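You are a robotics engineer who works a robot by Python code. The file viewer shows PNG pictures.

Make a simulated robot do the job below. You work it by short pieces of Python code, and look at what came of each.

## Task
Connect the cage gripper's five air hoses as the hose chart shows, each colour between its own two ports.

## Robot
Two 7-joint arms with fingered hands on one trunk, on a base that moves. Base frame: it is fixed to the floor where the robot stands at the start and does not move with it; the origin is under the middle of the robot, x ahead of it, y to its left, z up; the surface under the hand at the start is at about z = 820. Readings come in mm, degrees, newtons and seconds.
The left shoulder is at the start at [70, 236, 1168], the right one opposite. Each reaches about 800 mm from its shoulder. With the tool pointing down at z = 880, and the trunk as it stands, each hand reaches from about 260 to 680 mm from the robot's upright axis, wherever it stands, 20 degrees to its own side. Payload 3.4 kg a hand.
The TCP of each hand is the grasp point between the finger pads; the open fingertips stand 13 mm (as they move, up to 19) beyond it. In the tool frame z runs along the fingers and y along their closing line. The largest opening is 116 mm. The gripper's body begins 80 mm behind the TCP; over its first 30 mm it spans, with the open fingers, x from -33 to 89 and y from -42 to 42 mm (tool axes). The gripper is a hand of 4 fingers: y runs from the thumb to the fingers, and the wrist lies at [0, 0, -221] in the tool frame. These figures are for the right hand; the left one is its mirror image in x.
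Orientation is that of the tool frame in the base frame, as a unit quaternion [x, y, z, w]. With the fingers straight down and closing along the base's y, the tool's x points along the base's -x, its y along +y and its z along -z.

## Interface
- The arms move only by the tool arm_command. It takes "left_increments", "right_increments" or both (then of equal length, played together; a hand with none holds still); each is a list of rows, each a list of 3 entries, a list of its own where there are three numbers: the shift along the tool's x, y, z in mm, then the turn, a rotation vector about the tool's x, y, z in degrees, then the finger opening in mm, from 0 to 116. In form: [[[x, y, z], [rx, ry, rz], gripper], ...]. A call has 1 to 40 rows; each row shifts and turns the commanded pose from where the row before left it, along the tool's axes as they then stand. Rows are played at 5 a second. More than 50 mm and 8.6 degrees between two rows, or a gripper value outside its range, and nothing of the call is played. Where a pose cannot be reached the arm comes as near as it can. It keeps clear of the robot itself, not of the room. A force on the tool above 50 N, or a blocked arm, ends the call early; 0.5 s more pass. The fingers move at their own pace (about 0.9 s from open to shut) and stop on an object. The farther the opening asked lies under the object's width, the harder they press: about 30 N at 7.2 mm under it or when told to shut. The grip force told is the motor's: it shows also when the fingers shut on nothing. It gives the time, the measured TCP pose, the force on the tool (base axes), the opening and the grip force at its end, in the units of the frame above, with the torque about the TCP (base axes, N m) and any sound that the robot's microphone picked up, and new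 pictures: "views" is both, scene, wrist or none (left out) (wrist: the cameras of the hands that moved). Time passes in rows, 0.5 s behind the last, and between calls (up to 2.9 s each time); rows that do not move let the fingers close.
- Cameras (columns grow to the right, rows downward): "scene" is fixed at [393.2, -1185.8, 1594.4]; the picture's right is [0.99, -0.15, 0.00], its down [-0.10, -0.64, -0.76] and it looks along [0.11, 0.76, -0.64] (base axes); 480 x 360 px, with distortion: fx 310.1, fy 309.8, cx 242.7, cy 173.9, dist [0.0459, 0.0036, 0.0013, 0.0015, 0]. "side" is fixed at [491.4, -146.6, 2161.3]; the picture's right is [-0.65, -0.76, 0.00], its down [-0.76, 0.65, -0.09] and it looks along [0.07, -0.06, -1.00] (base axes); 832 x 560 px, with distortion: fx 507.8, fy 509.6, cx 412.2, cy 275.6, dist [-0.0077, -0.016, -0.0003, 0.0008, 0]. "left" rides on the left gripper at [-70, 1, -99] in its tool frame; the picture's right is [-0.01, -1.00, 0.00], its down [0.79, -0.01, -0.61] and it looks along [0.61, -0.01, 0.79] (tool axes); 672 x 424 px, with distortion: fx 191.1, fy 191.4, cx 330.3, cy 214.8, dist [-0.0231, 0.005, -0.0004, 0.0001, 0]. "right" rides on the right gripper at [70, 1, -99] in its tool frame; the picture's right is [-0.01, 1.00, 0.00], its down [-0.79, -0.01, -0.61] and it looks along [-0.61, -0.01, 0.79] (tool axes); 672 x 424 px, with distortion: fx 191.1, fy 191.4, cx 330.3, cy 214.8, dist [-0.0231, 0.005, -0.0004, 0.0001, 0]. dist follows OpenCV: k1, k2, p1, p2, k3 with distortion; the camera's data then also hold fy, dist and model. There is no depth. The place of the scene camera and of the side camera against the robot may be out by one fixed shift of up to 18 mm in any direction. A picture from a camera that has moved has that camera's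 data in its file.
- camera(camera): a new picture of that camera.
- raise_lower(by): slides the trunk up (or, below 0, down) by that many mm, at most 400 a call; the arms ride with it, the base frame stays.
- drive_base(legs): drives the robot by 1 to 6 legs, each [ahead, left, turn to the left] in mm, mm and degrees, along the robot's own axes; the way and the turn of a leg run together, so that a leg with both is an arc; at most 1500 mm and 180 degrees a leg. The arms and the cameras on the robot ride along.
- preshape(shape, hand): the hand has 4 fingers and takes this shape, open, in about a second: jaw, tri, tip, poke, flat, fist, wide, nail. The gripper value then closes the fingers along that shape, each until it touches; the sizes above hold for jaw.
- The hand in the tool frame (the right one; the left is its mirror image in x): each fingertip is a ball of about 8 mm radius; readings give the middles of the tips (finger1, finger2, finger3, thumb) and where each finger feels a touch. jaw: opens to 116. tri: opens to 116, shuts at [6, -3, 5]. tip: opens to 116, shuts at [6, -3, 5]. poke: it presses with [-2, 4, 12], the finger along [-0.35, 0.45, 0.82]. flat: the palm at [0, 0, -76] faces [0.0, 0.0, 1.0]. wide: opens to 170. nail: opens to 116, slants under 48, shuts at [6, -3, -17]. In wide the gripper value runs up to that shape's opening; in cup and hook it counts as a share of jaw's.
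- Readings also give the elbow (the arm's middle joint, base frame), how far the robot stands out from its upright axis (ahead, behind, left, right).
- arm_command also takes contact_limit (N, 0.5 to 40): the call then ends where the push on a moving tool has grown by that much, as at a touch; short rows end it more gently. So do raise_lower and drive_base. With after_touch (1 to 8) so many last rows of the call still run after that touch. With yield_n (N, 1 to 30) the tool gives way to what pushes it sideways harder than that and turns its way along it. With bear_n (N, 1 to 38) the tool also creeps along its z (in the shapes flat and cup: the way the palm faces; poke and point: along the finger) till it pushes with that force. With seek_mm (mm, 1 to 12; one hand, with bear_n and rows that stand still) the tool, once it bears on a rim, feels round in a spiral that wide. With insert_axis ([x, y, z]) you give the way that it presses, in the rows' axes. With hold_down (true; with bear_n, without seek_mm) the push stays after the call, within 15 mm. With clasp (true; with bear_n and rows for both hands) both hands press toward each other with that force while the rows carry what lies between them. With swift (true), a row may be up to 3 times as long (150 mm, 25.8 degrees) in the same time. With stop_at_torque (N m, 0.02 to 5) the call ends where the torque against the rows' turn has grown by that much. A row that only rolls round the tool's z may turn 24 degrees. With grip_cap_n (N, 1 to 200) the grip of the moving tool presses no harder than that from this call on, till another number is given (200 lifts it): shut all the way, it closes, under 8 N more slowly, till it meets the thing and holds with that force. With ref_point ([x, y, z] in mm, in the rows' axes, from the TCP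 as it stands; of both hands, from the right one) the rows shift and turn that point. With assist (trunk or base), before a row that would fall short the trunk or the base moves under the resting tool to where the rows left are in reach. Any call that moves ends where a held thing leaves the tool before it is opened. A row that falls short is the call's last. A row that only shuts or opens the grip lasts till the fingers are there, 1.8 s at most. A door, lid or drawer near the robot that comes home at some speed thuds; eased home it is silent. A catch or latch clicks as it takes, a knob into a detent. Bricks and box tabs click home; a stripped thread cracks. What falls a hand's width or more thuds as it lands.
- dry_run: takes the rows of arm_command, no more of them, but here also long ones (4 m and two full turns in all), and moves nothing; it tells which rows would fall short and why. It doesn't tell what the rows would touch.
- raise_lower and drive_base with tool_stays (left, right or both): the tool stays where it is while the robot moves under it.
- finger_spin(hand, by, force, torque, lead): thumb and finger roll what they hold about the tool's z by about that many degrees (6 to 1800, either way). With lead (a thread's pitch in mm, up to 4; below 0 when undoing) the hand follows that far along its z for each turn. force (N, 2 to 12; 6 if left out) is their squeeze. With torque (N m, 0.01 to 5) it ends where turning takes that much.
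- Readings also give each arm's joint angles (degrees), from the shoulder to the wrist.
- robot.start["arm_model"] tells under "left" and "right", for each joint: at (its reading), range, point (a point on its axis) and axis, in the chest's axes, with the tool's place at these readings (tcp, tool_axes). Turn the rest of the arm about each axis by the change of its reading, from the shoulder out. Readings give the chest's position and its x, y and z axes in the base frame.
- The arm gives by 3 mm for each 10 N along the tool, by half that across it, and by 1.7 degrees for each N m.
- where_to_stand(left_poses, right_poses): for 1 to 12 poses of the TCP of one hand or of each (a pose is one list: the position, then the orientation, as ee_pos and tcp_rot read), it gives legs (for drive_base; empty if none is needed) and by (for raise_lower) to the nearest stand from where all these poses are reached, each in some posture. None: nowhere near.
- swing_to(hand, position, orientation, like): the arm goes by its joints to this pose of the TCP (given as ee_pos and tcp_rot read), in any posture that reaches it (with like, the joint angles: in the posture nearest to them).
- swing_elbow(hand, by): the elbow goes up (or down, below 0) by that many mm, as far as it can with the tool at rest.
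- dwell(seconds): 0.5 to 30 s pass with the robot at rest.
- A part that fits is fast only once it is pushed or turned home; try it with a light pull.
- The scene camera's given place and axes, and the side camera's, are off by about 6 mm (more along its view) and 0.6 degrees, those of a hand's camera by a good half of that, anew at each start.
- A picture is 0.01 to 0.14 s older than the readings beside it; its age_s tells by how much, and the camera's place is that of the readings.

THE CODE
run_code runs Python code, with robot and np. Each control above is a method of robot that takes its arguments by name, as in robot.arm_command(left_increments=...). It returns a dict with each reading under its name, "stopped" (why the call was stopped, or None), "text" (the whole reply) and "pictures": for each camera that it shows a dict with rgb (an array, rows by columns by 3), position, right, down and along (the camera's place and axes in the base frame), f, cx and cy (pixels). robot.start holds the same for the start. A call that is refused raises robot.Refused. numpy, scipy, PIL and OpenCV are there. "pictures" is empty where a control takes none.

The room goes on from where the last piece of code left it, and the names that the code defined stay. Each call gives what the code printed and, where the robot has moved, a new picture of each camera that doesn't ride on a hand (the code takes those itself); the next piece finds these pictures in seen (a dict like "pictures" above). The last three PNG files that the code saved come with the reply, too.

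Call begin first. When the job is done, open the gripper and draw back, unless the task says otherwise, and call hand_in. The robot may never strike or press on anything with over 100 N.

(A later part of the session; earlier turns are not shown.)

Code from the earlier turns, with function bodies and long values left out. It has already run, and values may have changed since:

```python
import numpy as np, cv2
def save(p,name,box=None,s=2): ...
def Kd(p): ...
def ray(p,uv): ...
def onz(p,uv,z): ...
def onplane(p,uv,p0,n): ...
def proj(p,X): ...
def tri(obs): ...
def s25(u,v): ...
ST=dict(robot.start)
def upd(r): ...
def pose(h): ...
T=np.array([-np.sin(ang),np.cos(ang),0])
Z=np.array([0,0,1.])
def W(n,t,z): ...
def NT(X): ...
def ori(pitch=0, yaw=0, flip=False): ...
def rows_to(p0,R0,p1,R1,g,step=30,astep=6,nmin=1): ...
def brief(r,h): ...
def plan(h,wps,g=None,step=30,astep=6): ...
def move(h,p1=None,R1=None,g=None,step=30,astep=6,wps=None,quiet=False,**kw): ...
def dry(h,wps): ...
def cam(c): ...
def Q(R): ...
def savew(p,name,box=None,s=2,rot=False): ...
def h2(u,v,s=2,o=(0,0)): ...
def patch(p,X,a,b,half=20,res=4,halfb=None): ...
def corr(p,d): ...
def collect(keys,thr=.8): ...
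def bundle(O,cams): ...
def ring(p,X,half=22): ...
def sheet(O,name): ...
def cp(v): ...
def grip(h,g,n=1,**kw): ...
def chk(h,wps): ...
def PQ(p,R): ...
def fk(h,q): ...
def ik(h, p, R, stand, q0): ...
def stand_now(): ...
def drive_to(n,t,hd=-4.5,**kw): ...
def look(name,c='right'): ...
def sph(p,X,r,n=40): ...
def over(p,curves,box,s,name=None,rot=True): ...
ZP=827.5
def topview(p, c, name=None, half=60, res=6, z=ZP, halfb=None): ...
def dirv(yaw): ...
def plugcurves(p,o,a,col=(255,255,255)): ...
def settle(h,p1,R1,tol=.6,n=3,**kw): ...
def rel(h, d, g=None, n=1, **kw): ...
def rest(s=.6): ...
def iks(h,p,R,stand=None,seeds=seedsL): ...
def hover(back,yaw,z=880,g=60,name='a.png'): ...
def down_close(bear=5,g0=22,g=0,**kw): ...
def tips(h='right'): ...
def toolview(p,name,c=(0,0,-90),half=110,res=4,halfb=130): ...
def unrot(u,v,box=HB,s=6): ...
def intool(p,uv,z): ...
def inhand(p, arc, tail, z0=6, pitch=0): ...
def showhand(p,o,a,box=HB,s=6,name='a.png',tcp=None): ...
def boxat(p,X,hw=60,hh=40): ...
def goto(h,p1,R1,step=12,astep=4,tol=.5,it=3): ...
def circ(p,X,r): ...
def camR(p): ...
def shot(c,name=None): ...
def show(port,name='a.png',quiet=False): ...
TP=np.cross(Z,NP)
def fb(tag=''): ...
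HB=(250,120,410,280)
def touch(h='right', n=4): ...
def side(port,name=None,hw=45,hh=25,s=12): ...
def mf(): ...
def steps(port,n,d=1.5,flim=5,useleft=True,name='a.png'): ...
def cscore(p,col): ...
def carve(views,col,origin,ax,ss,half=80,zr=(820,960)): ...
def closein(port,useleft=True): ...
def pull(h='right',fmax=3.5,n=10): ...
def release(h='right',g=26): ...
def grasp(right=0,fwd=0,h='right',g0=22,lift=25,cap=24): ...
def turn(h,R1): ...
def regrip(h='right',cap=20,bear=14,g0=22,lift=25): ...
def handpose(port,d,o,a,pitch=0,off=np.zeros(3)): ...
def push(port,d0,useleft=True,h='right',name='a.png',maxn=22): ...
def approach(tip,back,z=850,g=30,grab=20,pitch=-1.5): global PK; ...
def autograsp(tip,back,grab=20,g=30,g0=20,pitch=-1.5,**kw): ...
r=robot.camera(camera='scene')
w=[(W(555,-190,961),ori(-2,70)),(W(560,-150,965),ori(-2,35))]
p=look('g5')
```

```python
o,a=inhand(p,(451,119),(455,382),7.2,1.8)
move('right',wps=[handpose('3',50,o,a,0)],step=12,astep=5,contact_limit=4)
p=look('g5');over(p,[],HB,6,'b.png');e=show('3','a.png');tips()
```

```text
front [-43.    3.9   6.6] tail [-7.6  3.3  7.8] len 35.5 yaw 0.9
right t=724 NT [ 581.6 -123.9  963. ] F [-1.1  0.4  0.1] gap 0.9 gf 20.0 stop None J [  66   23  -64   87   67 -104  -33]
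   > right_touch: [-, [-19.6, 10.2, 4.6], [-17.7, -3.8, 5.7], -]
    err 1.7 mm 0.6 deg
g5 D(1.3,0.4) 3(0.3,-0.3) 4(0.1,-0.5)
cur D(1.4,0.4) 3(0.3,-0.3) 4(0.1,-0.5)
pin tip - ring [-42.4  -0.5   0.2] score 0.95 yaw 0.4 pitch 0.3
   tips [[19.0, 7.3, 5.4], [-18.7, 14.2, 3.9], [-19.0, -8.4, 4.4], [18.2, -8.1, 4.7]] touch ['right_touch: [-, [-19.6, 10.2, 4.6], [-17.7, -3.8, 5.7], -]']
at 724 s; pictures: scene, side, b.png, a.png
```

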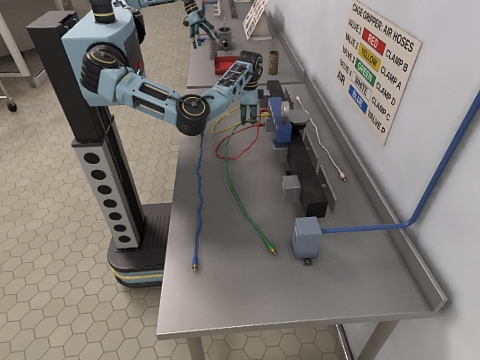

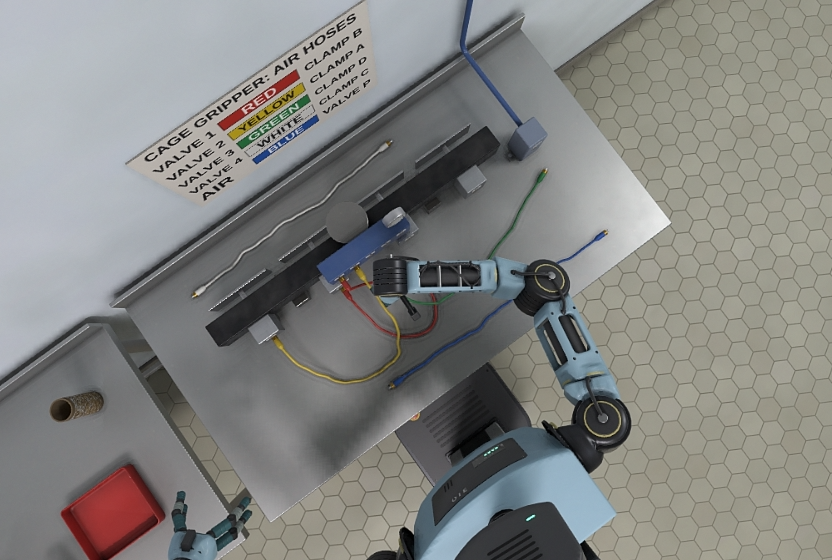

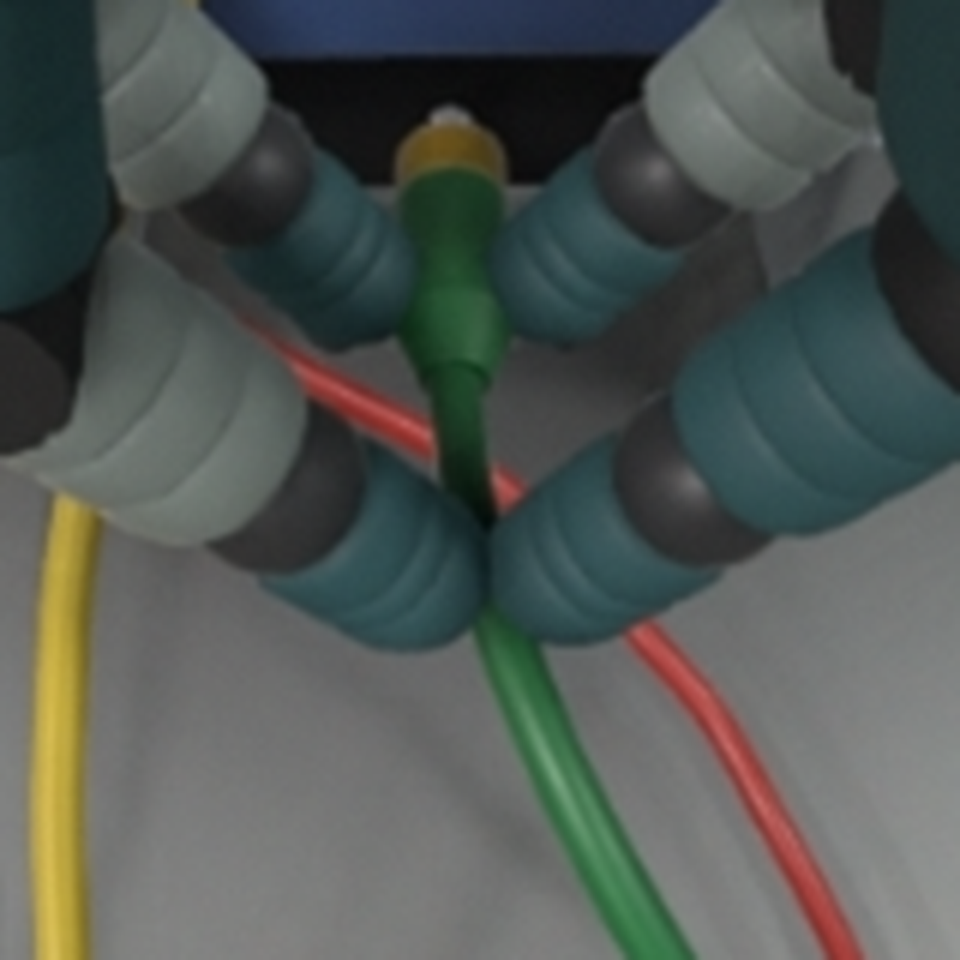

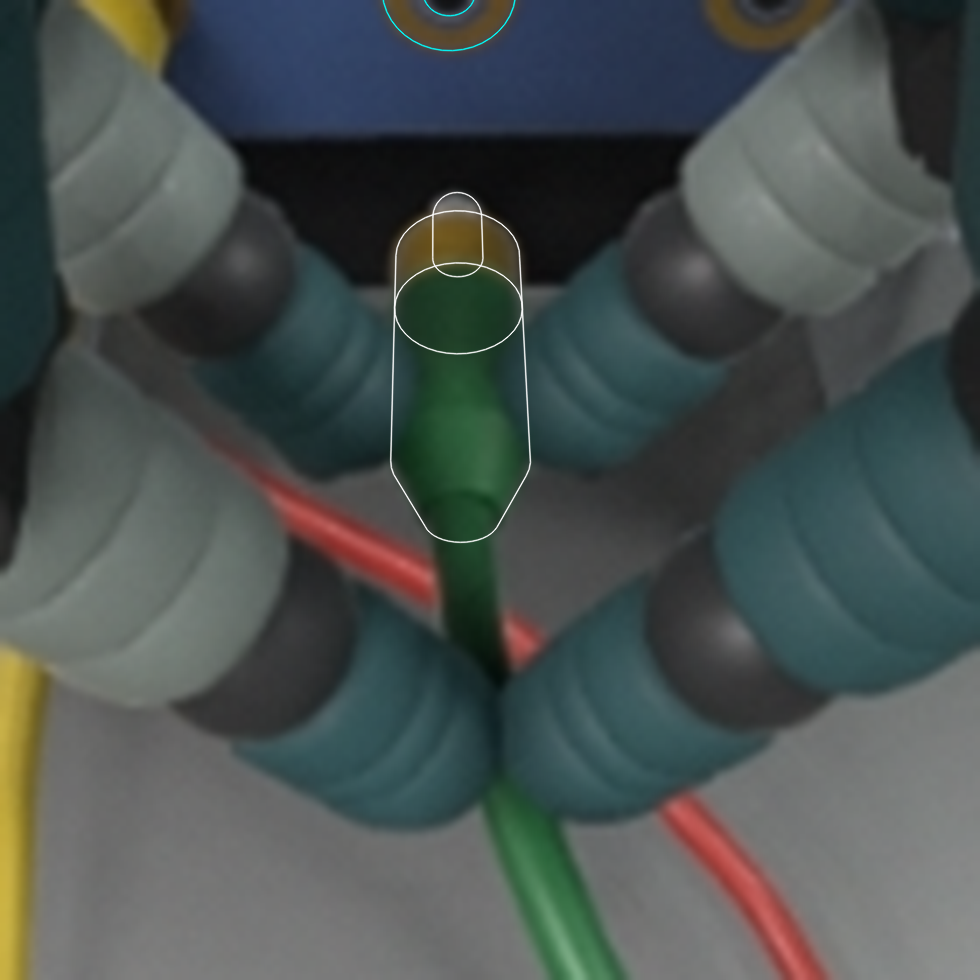

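```python
o,a=inhand(p,(451,121),(455,382),6.9,1.6)
e=closein('3',useleft=False)
```

```text
front [-42.4   3.8   6.4] tail [-7.3  3.3  7.4] len 35.1 yaw 0.9
cur D(1.3,0.5) 3(0.3,-0.3) 4(0.1,-0.5)
pin tip - ring [-43.   -0.5   0.4] score 0.95 yaw 0.4 pitch 0.2
cur D(4.3,3.0) 3(0.3,1.4)
pin tip - ring [-21.   -0.1  -1.2] score 0.96 yaw 0.5 pitch 0.2
cur D(3.9,2.1) 3(0.7,1.3)
pin tip - ring [-12.6   0.1  -1.1] score 0.96 yaw 0.4 pitch 0.2
F [-0.1 -0.1  0. ]
cur D(0.2,0.1) 3(-0.9,-0.9)
pin tip - ring [-3.9 -0.4  0. ] score 0.77 yaw 0.4 pitch 0.2
at 729 s; pictures: scene, side, a.png
```

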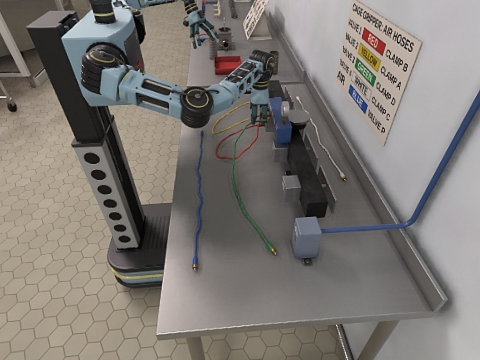

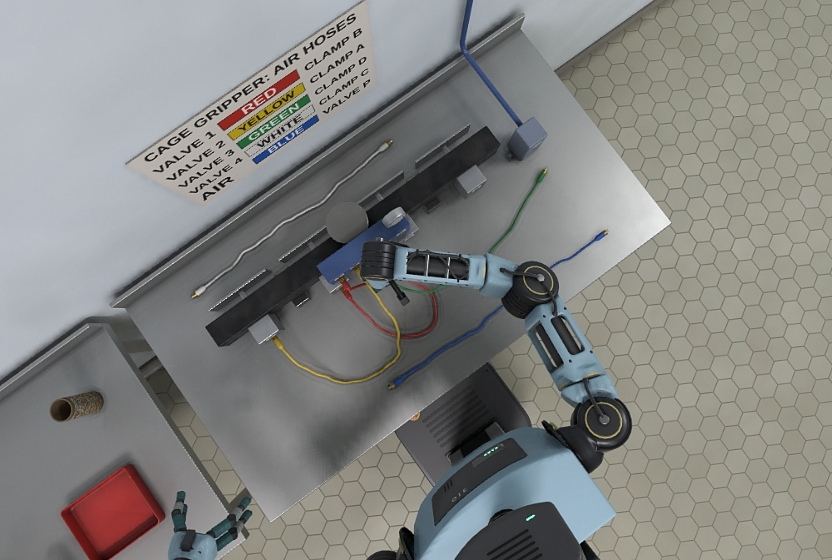

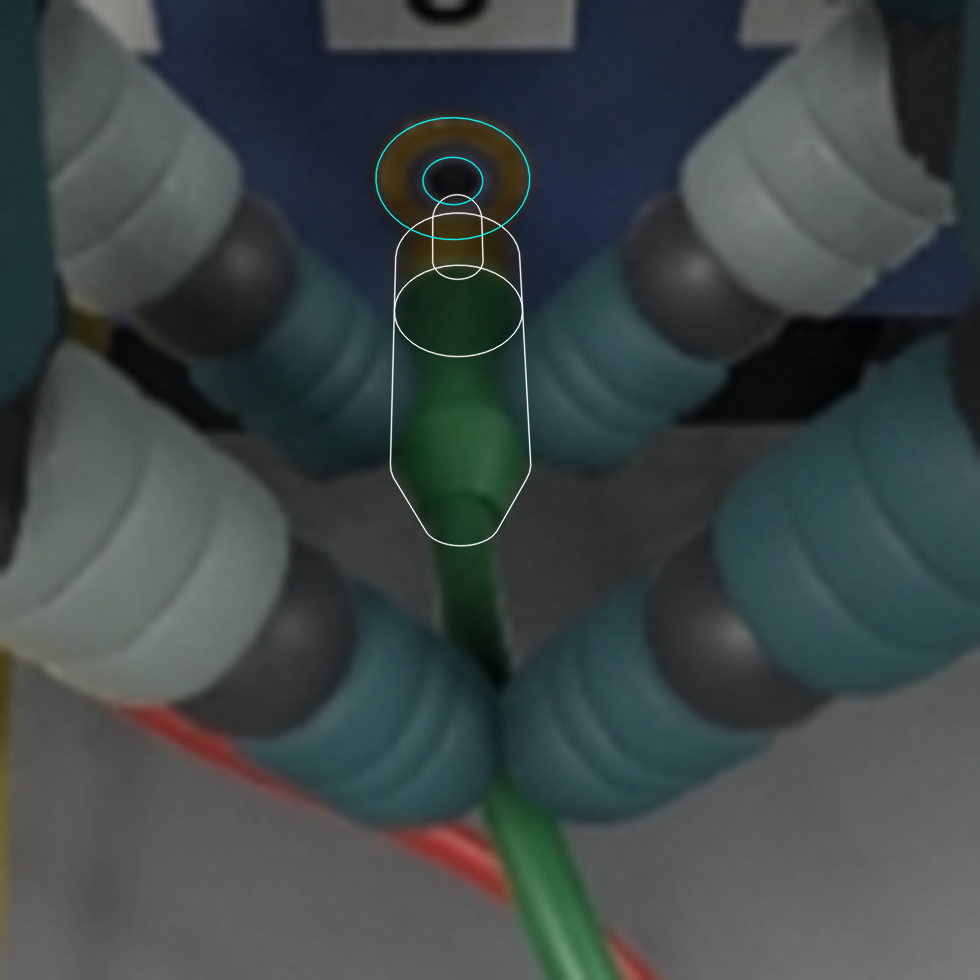

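```python
rel('right',TP*0.4,n=1)
snap,d,F=push('3',-5.0)
```

```text
-3.0 [-0.3 -0.2 -0.6] Tq [0.01, 0.0, 0.02] same 1.00 []
-1.0 [-0.1 -0.4 -0.2] Tq [0.03, -0.03, 0.02] same 1.00 []
0.3 [ 0.4 -0.  -0.3] Tq [0.0, -0.05, 0.03] same 1.00 []
1.6 [-1.2 -0.2  0.1] Tq [-0.0, 0.02, -0.03] same 0.99 []
2.9 [-2.1 -0.2  0.3] Tq [0.0, -0.01, -0.02] same 0.99 []
4.2 [-4.1 -0.2 -0.1] Tq [0.02, 0.0, 0.0] same 0.99 []
5.5 [-4.9  0.1  0.7] Tq [0.0, -0.03, 0.03] same 0.99 []
6.8 [-6.7  0.1  0.4] Tq [-0.02, 0.02, 0.01] same 0.99 []
8.1 [-8.   0.1  0.6] Tq [-0.02, 0.02, 0.07] same 0.99 []
9.4 [-10.5   0.3   0.6] Tq [0.03, 0.0, 0.07] same 0.99 []
10.7 [-11.1   0.2   1.1] Tq [0.01, 0.02, 0.04] same 0.99 []
12.0 [-9.   0.4  0.4] Tq [0.0, 0.07, 0.03] same 0.99 ['heard: snap']
13.3 [-8.9  0.1  0.4] Tq [-0.01, 0.01, 0.03] same 0.99 []
14.6 [-11.7   0.    0.1] Tq [0.01, 0.06, 0.04] same 0.99 []
   tips [[19.2, 7.4, 5.9], [-18.7, 14.2, 3.9], [-18.5, -8.4, 3.3], [18.2, -8.1, 4.7]] touch ['right_touch: [-, [-18.5, 9.9, 4.9], [-19.9, -3.4, 5.6], -]']
at 745 s; pictures: scene, side, a.png
```

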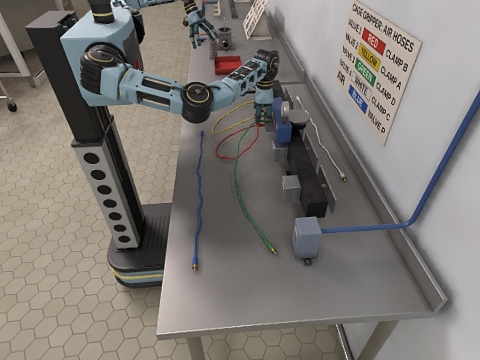

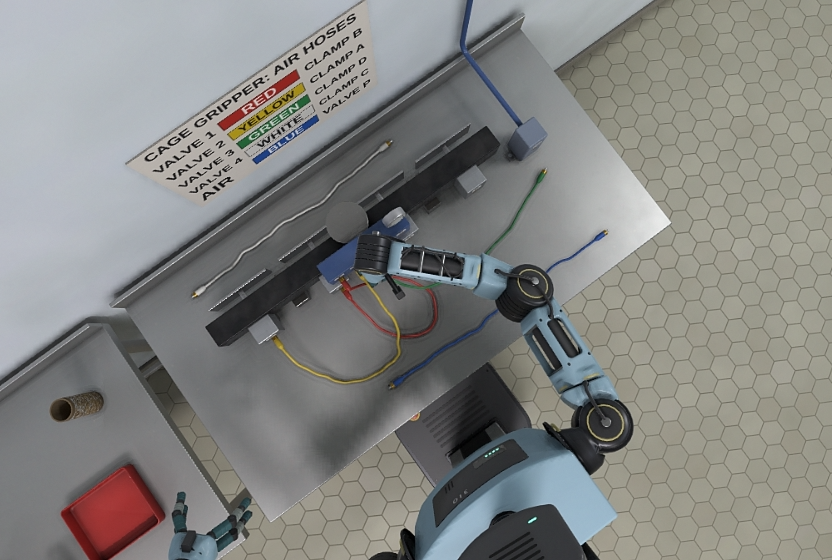

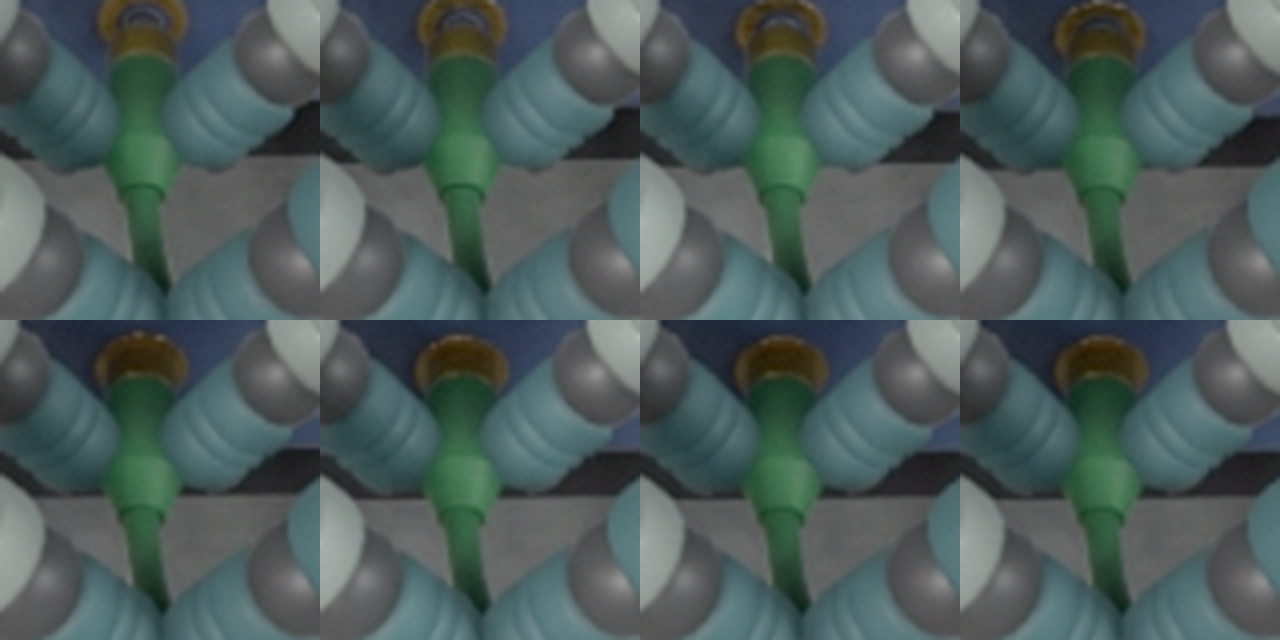

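```python
F=pull(n=7)
p=look('g5');over(p,[],HB,6,'b.png')
release(g=20)
move('right',W(570,-140,1040),ori(0,0),g=60,quiet=True);rest()
p=look('hv');savew(p,'a.png',rot=True)
```

```text
pull [-7.5 -0.5 -0.1]; pull [-2.1  0.2  0.4]; pull [ 1.7 -0.1  0.8]; pull [ 2.9 -0.2  0.4]; pull [ 5.7 -0.2 -0.2]; 
g5 D(1.4,0.8) C(-0.1,-0.6)
released F [0.  0.  0.6]
None
hv D(1.1,2.2) C(-1.0,0.9) 4(-1.0,0.6)
at 756 s; pictures: scene, side, b.png, a.png
```

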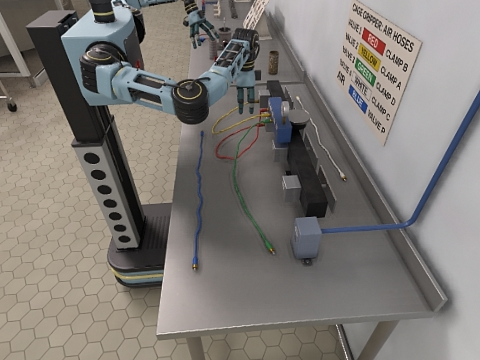

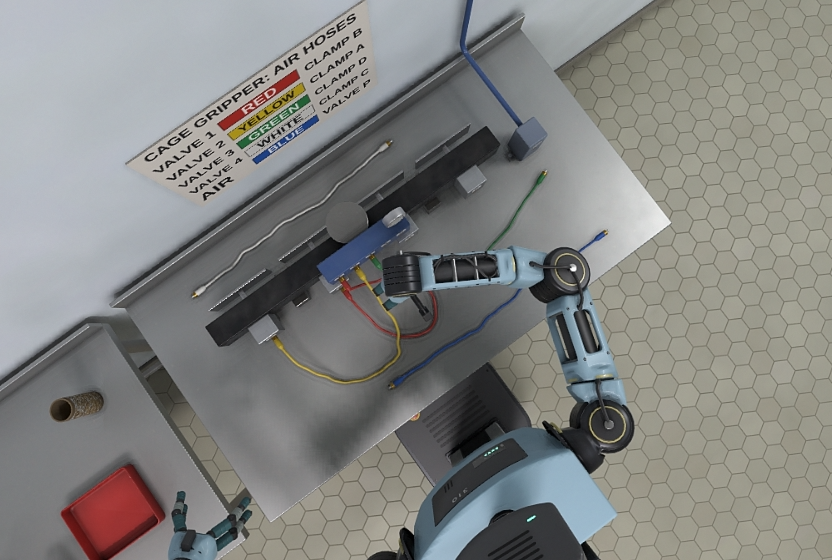

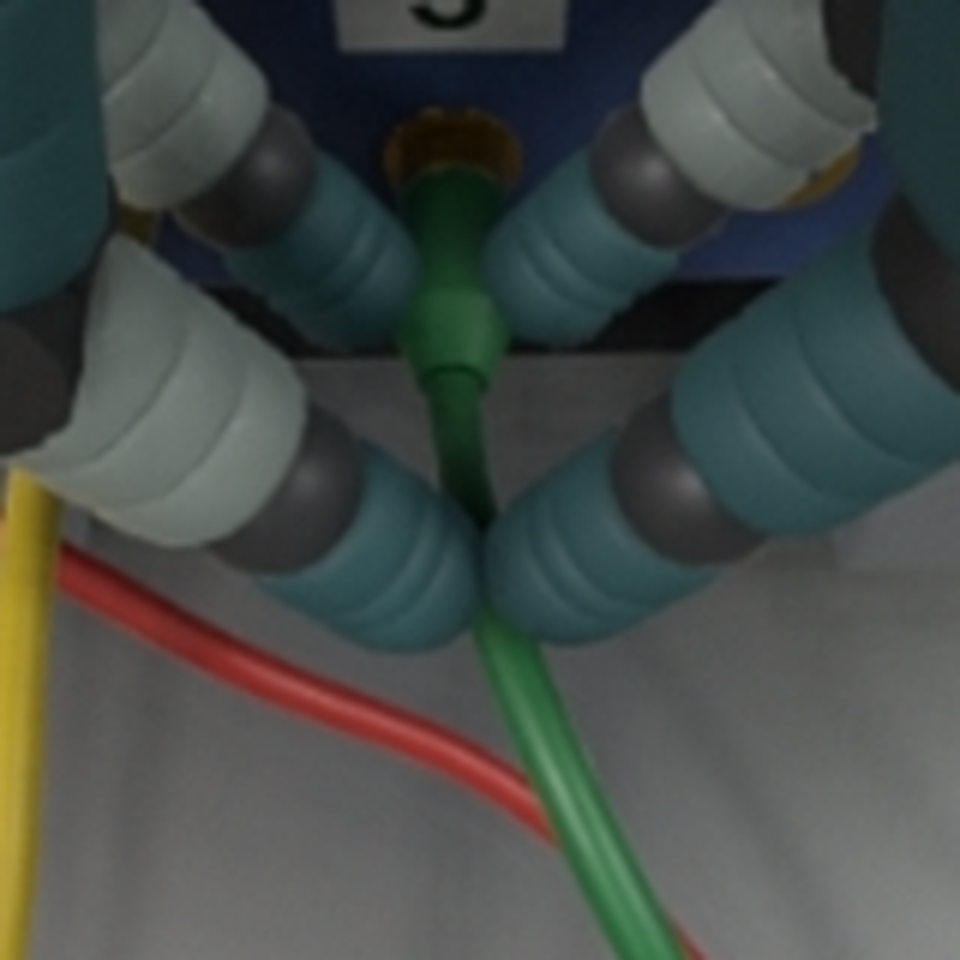

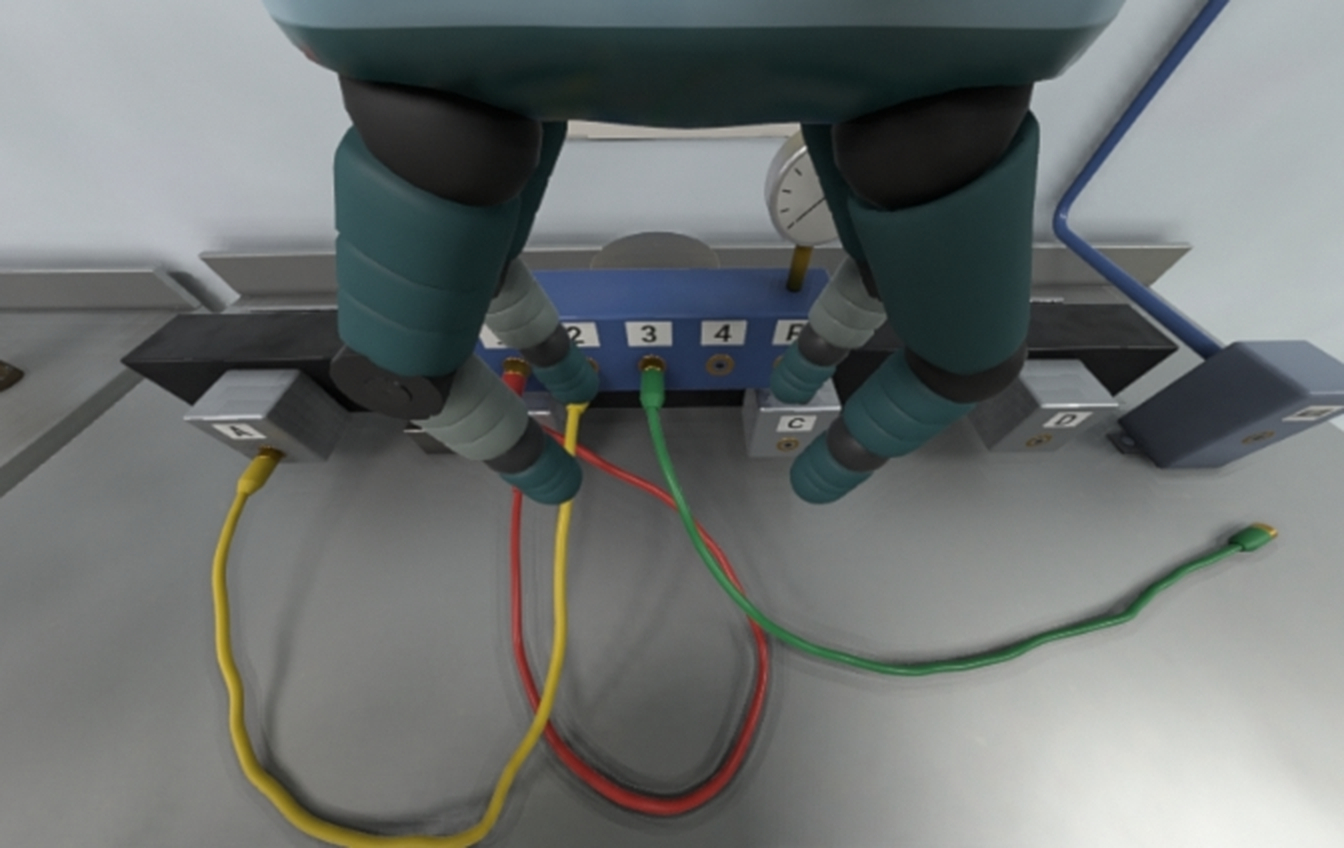

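```python
def unr2(u,v): return (671.5-u/2+.25,423.5-v/2+.25)
A_=NT(onz(p,unr2(1277,530),ZP));B_=NT(onz(p,unr2(1232,545),ZP));print(A_,B_)
move('right',W(500,-250,1040),ori(0,-20),quiet=True)
drive_to(85,-220)
yw=np.degrees(np.arctan2(*(A_-B_)[[1,0]]));print(yw)
w=[(W(B_[0],B_[1],980),ori(0,yw)),(W(B_[0],B_[1],892),ori(0,yw))]
if chk('right',w):
    move('right',wps=w,step=25);rest();p=look('hv');topview(p,W(B_[0]+8,B_[1]-15,0),'a.png',60,7);savew(p,'b.png',rot=True)
```

```text
[ 611.7 -638.2  827.5] [ 599.3 -589.3  827.5]
base [  85.8 -216.1    0. ] -4.9 None
-75.8476297945457
right t=763 NT [ 598.4 -591.8  891.6] F [0.6 0.5 0. ] gap 59.9 gf 0.2 stop None J [ 63  59 -72  82  77 -83   7]
    err 2.7 mm 0.2 deg
hv
at 764 s; pictures: scene, side, a.png, b.png
```

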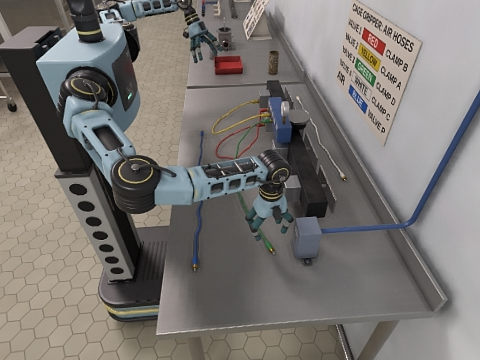

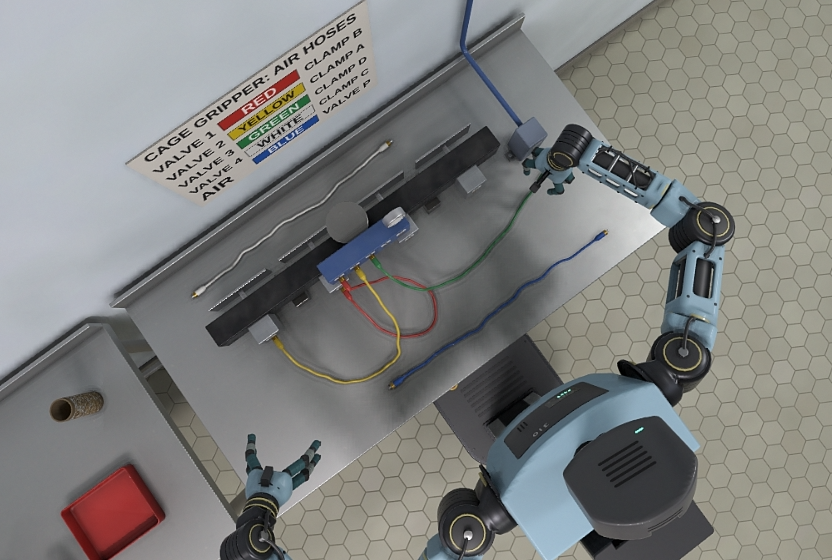

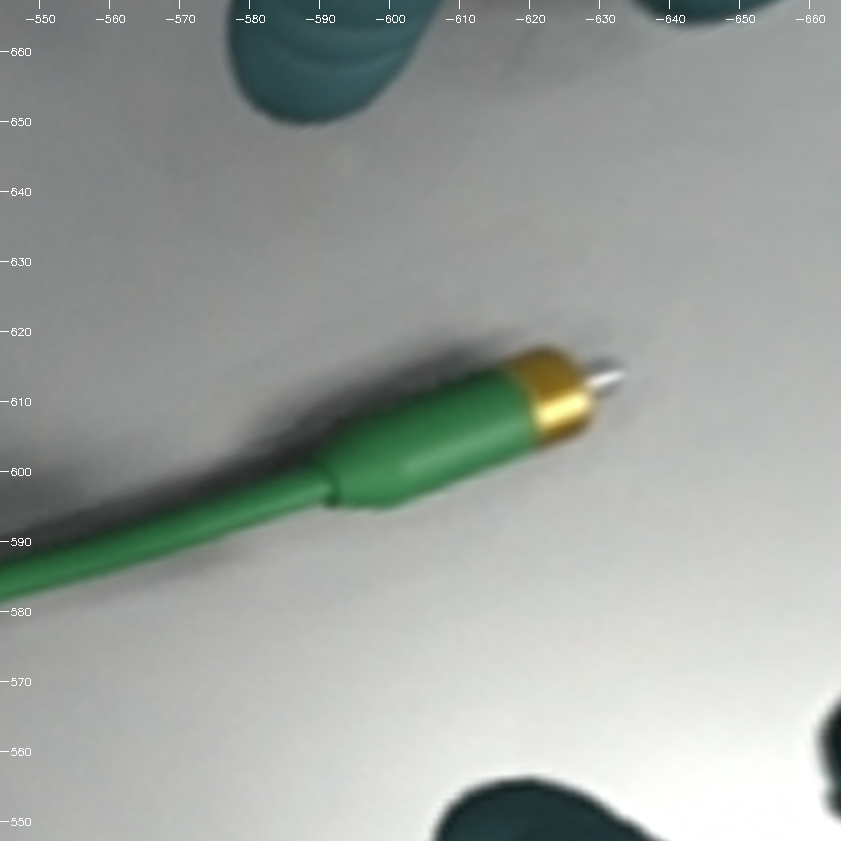

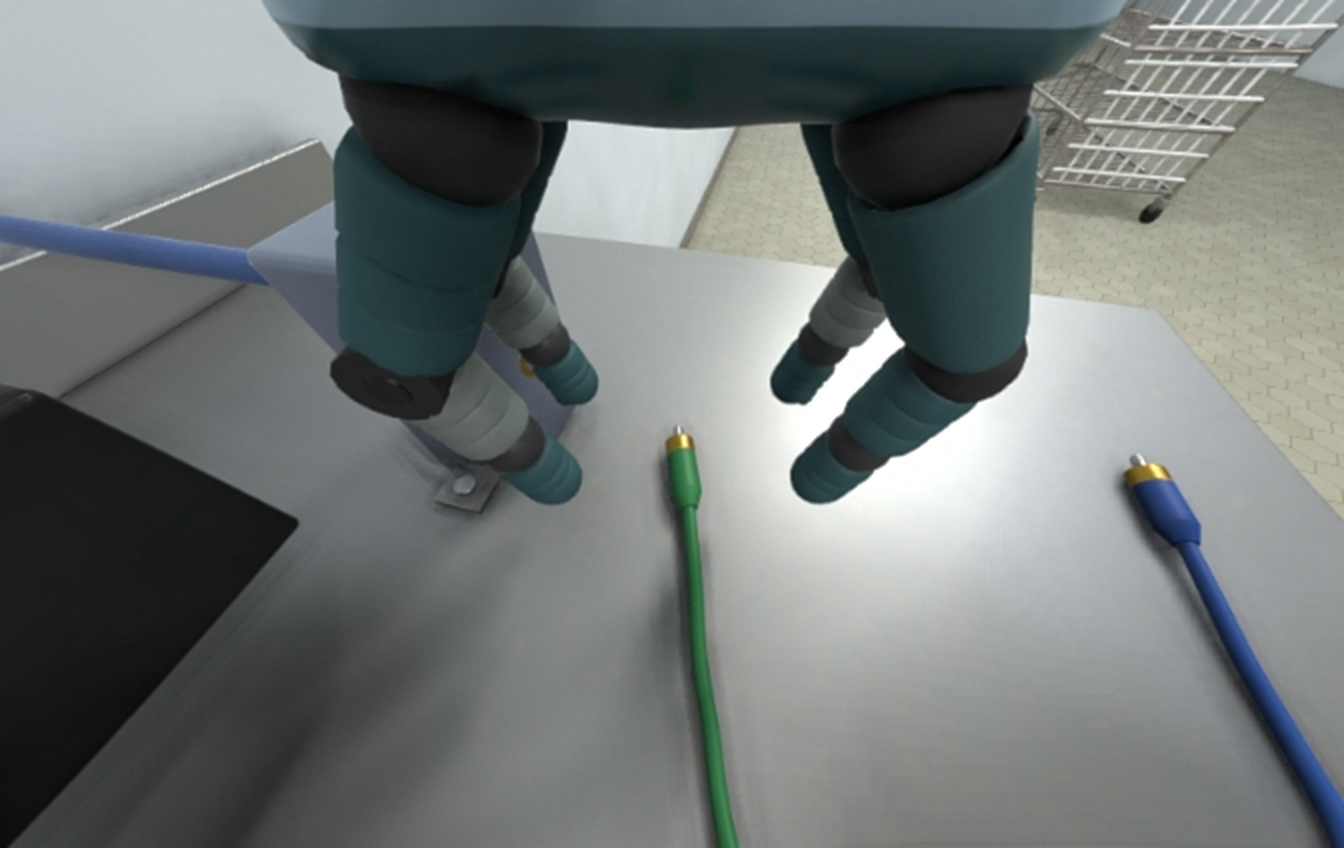

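```python
p=autograsp((614,-633.5),(598.2,-591),grab=19.5,pitch=-3,bear=15)
```

```text
yaw -69.6 len 45.3
g2 
offset [-1.8  0.1  0. ]
right t=771 NT [ 596.2 -588.4  834.8] F [ 0.6 -2.4 14.8] gap 20.1 gf 0.1 stop None J [ 58  55 -72  74  77 -76  -2]
   > right_touch: [-, [-22.7, 19.7, 14.1], [-22.6, -19.8, 14.0], -]
   tips [[19.4, 9.0, 5.5], [-18.5, 10.6, 4.2], [-19.4, -15.5, 4.2], [19.2, -7.3, 5.8]] touch ['right_touch: [[13.6, 8.4, 14.8], [-20.3, 6.2, 8.3], [-21.0, -12.3, 7.4], [14.2, -8.0, 14.6]]']
right t=775 NT [ 596.4 -587.9  834.4] F [-0.3 -0.9 16. ] gap 0.2 gf 20.2 stop None J [ 57  55 -72  74  78 -76  -3]
   > right_touch: [[15.2, 6.1, 11.7], [-18.6, 5.3, 6.3], [-19.9, -11.2, 5.8], [13.8, -7.0, 14.7]]
z0 at front tips 5.9 pitch -2.7
  touch [[nan, nan, nan], [-18.2, 4.4, 5.0], [-19.0, -8.9, 4.8], [nan, nan, nan]] tips [[19.4, 8.0, 6.7], [-18.7, 8.6, 3.6], [-19.0, -14.1, 3.7], [19.2, -7.3, 5.8]] gap 0.2 20.2
g5
at 779 s; pictures: scene, side, a.png, b.png
```

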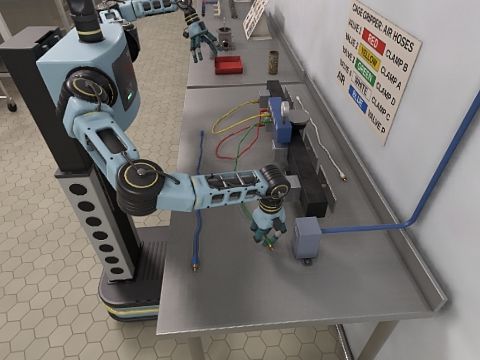

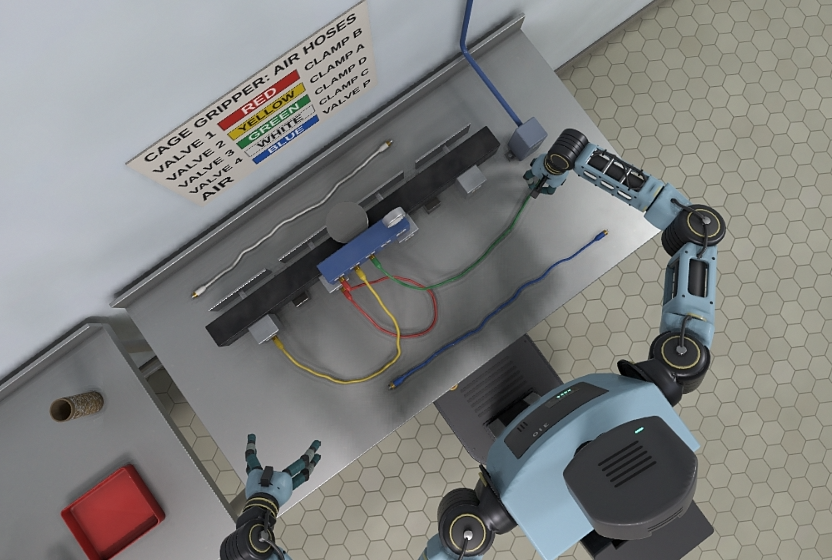

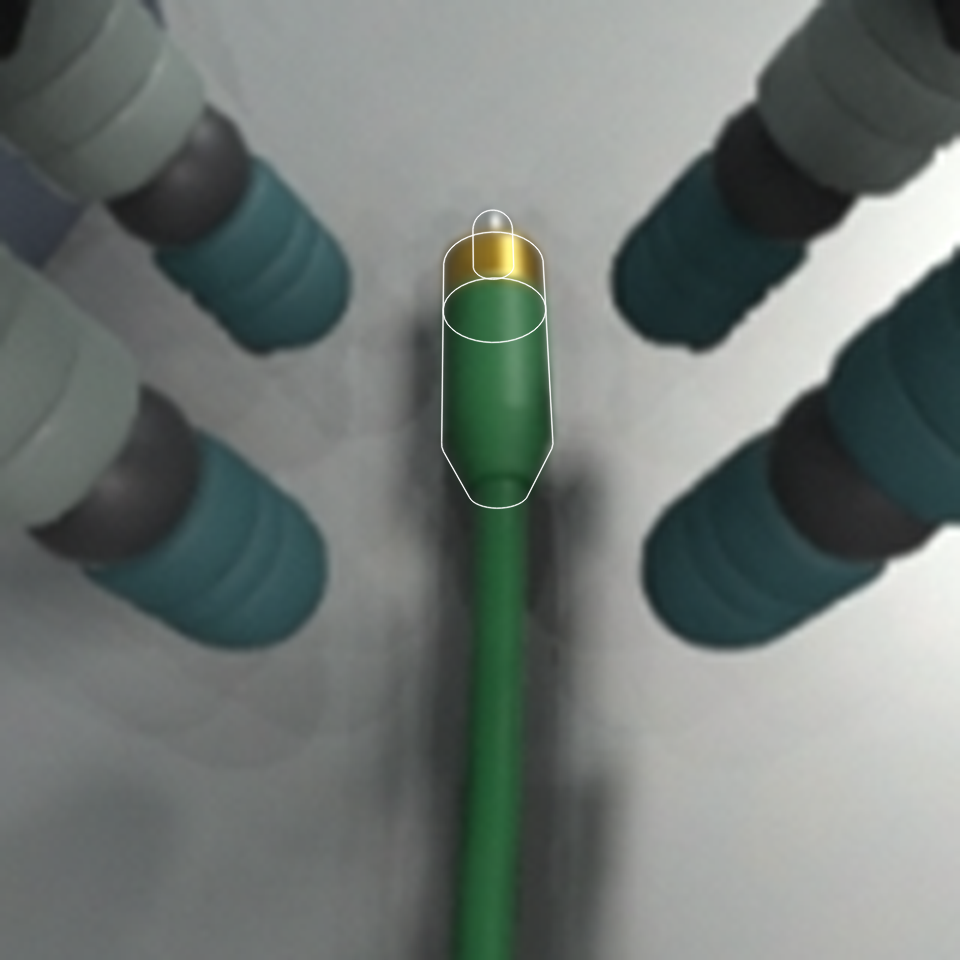

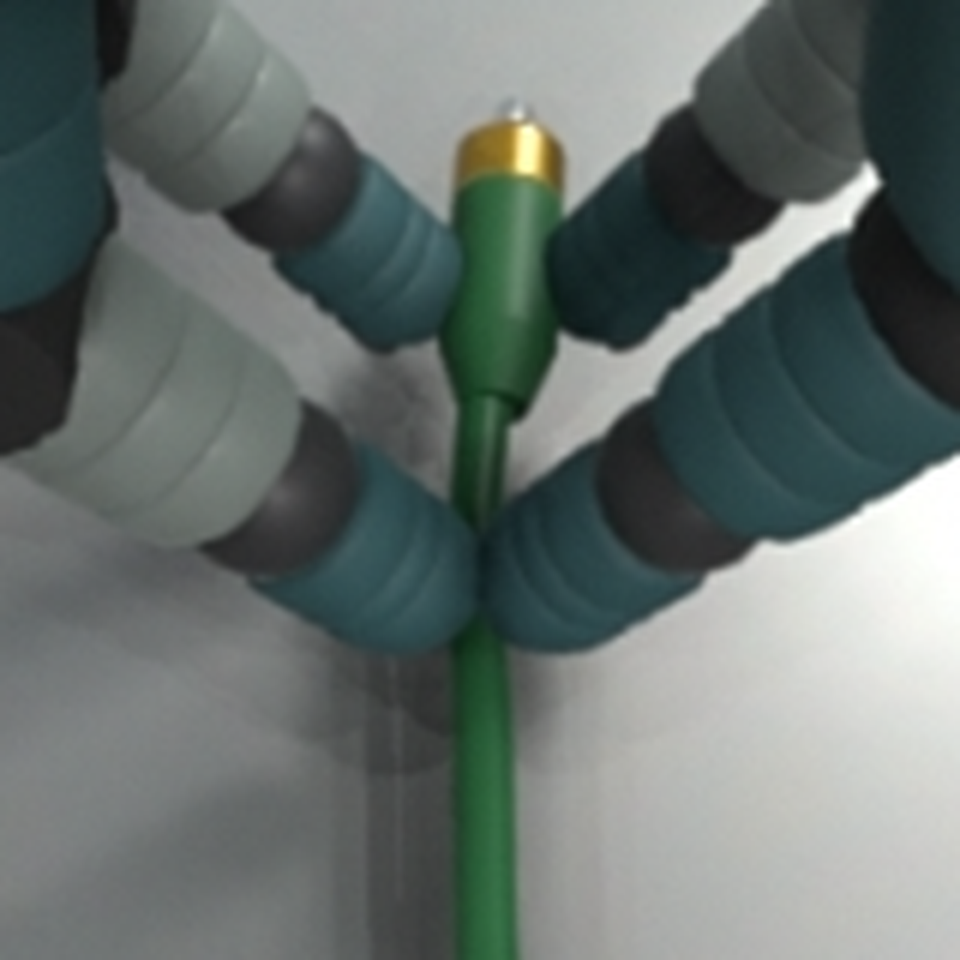

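```python
for pt in (2.7,4.5,6.5): o,a=inhand(p,(514,120),(492,408),5.9,pt)
o,a=inhand(p,(514,120),(492,408),5.9,5.0);CURP='D'
showhand(p,o,a,tcp=p['tcp'],name='a.png')
w=[(W(575,-560,882),ori(-3,-60)),(W(560,-480,882),ori(-4,-28)),handpose('D',55,o,a,0)]
if chk('right',w):
    move('right',wps=w,step=12,astep=5,contact_limit=4)
    p=look('g5');over(p,[],HB,6,'b.png');e=show('D',None);tips()
wl=[(W(480,-120,1080),ori(40,-72,True)),(W(560,-270,1000),ori(42,-72,True)),(W(565,-290,925),ori(42,-72,True))]
print(chk('left',wl))
```

```text
front [-40.9  -3.9   5.1] tail [-3.2 -0.8  6.7] len 37.8 yaw -4.8
front [-40.2  -3.9   4.5] tail [-3.6 -0.8  7.3] len 36.8 yaw -4.9
front [-39.4  -3.9   3.9] tail [-4.1 -0.8  7.9] len 35.7 yaw -5.0
front [-40.   -3.9   4.3] tail [-3.7 -0.8  7.5] len 36.5 yaw -4.9
right t=786 NT [ 574.1 -430.1  881. ] F [-0.   0.2 -1.4] gap 0.2 gf 20.1 stop None J [ 65  43 -77  89  75 -89 -51]
   > right_touch: [-, [-17.5, 3.6, 4.8], [-19.1, -8.8, 5.1], -]
    err 3.0 mm 0.2 deg
g5 AIR(2.8,0.6) D(0.2,0.6) C(-1.0,0.3)
cur AIR(2.8,0.6) D(0.2,0.6) C(-1.0,0.4)
pin tip - ring [-44.2   1.6  -2.9] score 0.99 yaw 0.6 pitch 0.1
   tips [[19.6, 7.2, 5.1], [-18.7, 8.6, 3.6], [-19.0, -14.1, 3.7], [19.3, -5.4, 6.5]] touch ['right_touch: [-, [-17.5, 3.6, 4.8], [-19.1, -8.8, 5.1], -]']
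True
at 787 s; pictures: scene, side, a.png, b.png
```

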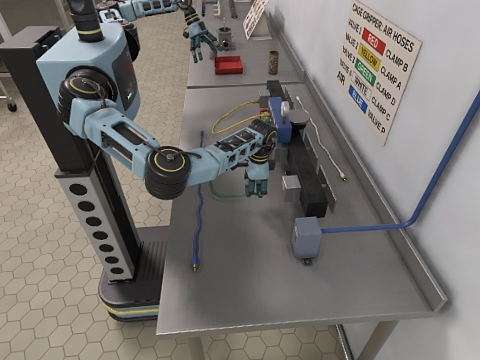

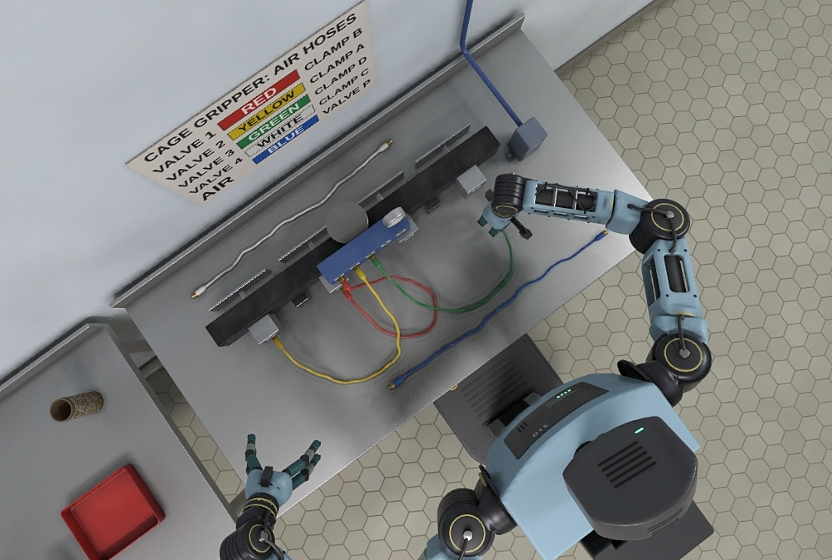

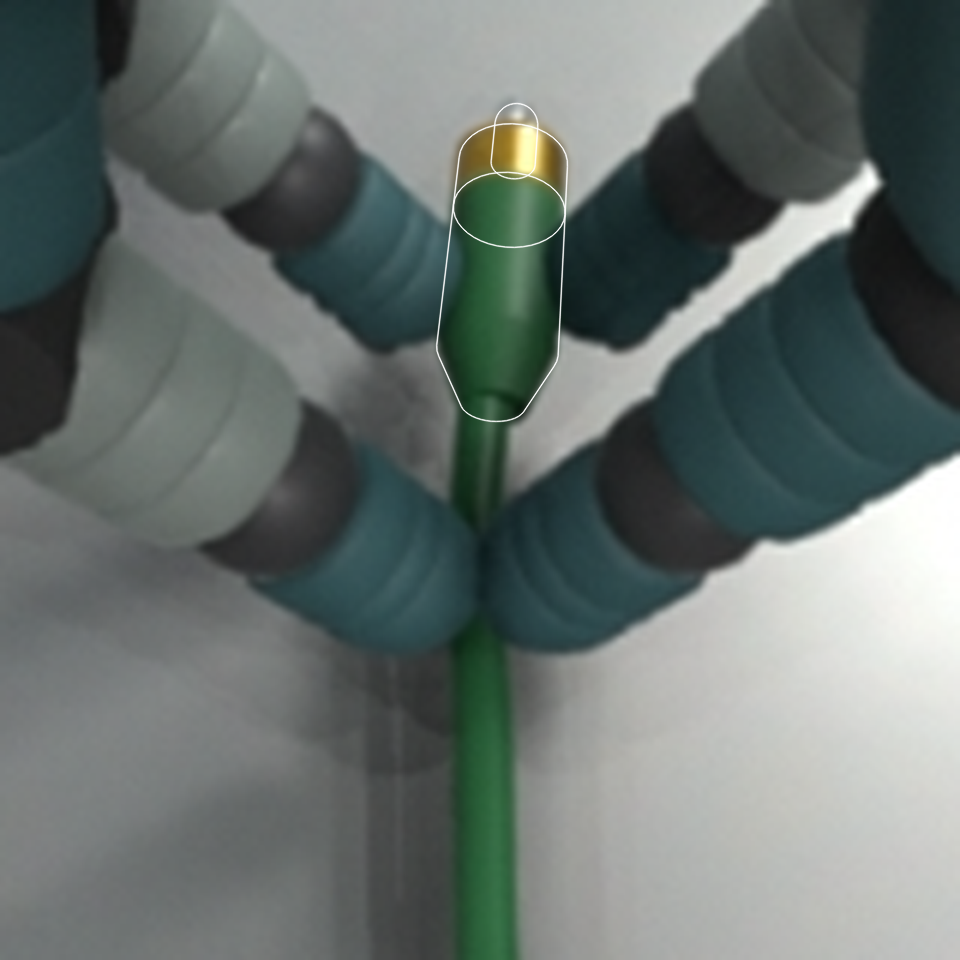

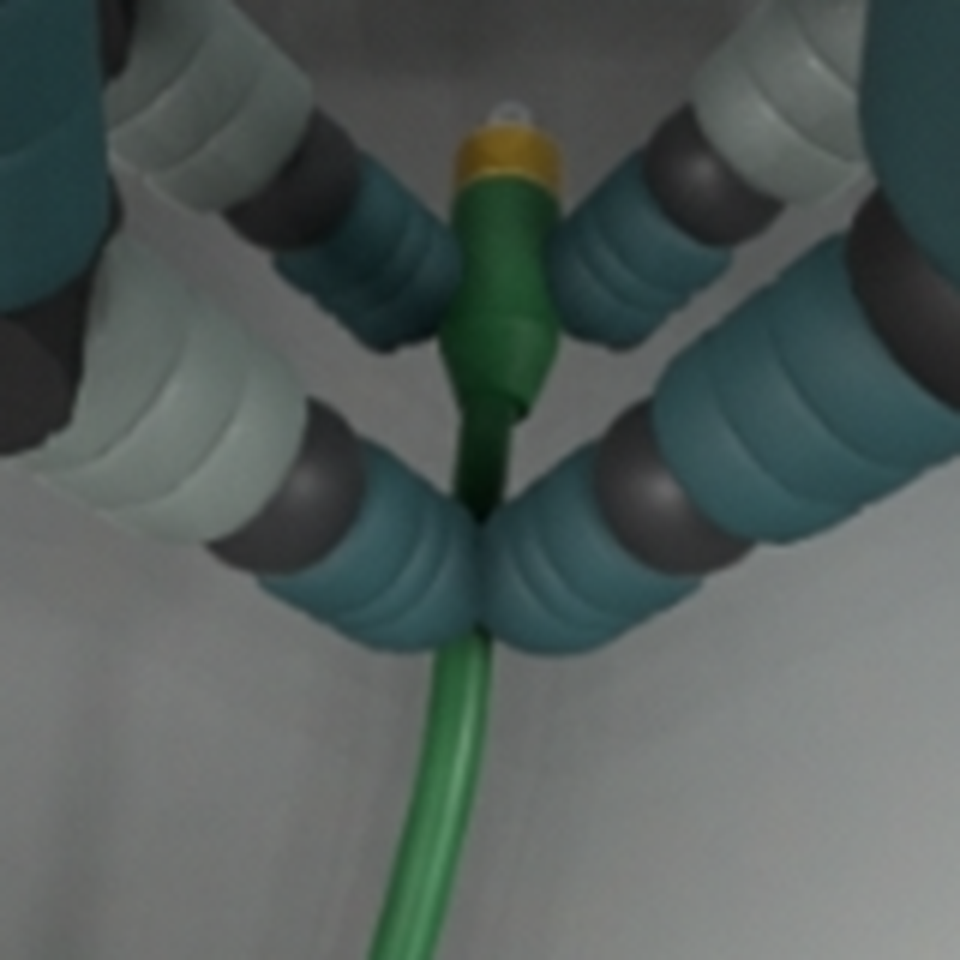

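```python
o,a=inhand(p,(511,125),(495,410),6.0,4.5)
move('left',wps=wl,step=30,contact_limit=None) if False else move('left',wps=wl,step=30)
e=closein('D',useleft=True)
```

```text
front [-39.4  -3.5   4.6] tail [-3.4 -1.1  7.4] len 36.1 yaw -3.9
left t=792 NT [ 564.2 -289.8  925.9] F [ 0.7  0.2 -0.2] gap 115.1 gf 0.1 stop None J [  72   29  -93   99 -107   39   89]
   > right_touch: [-, [-18.3, 3.8, 4.8], [-19.2, -9.0, 4.6], -]
    err 1.2 mm 0.4 deg
cur AIR(0.5,-0.3) D(-0.8,-0.3) C(-0.7,-0.9)
pin tip - ring [-45.9   0.8  -2.5] score 0.98 yaw 1.6 pitch -0.4
cur AIR(-0.2,0.6) D(-0.3,-0.1) C(2.0,-1.1)
pin tip - ring [-23.8   1.1   0.9] score 0.98 yaw 1.6 pitch -0.5
cur AIR(1.8,1.6) D(0.0,1.1) C(0.2,0.2)
pin tip - ring [-13.9   0.9  -0.1] score 0.98 yaw 1.6 pitch -0.3
F [ 0.1  0.3 -0.1]
cur AIR(2.2,0.1) C(3.1,-1.0)
pin tip - ring [-4.3  1.2 -0.5] score 0.69 yaw 1.6 pitch -0.4
at 799 s; pictures: scene, side, b.png, a.png
```

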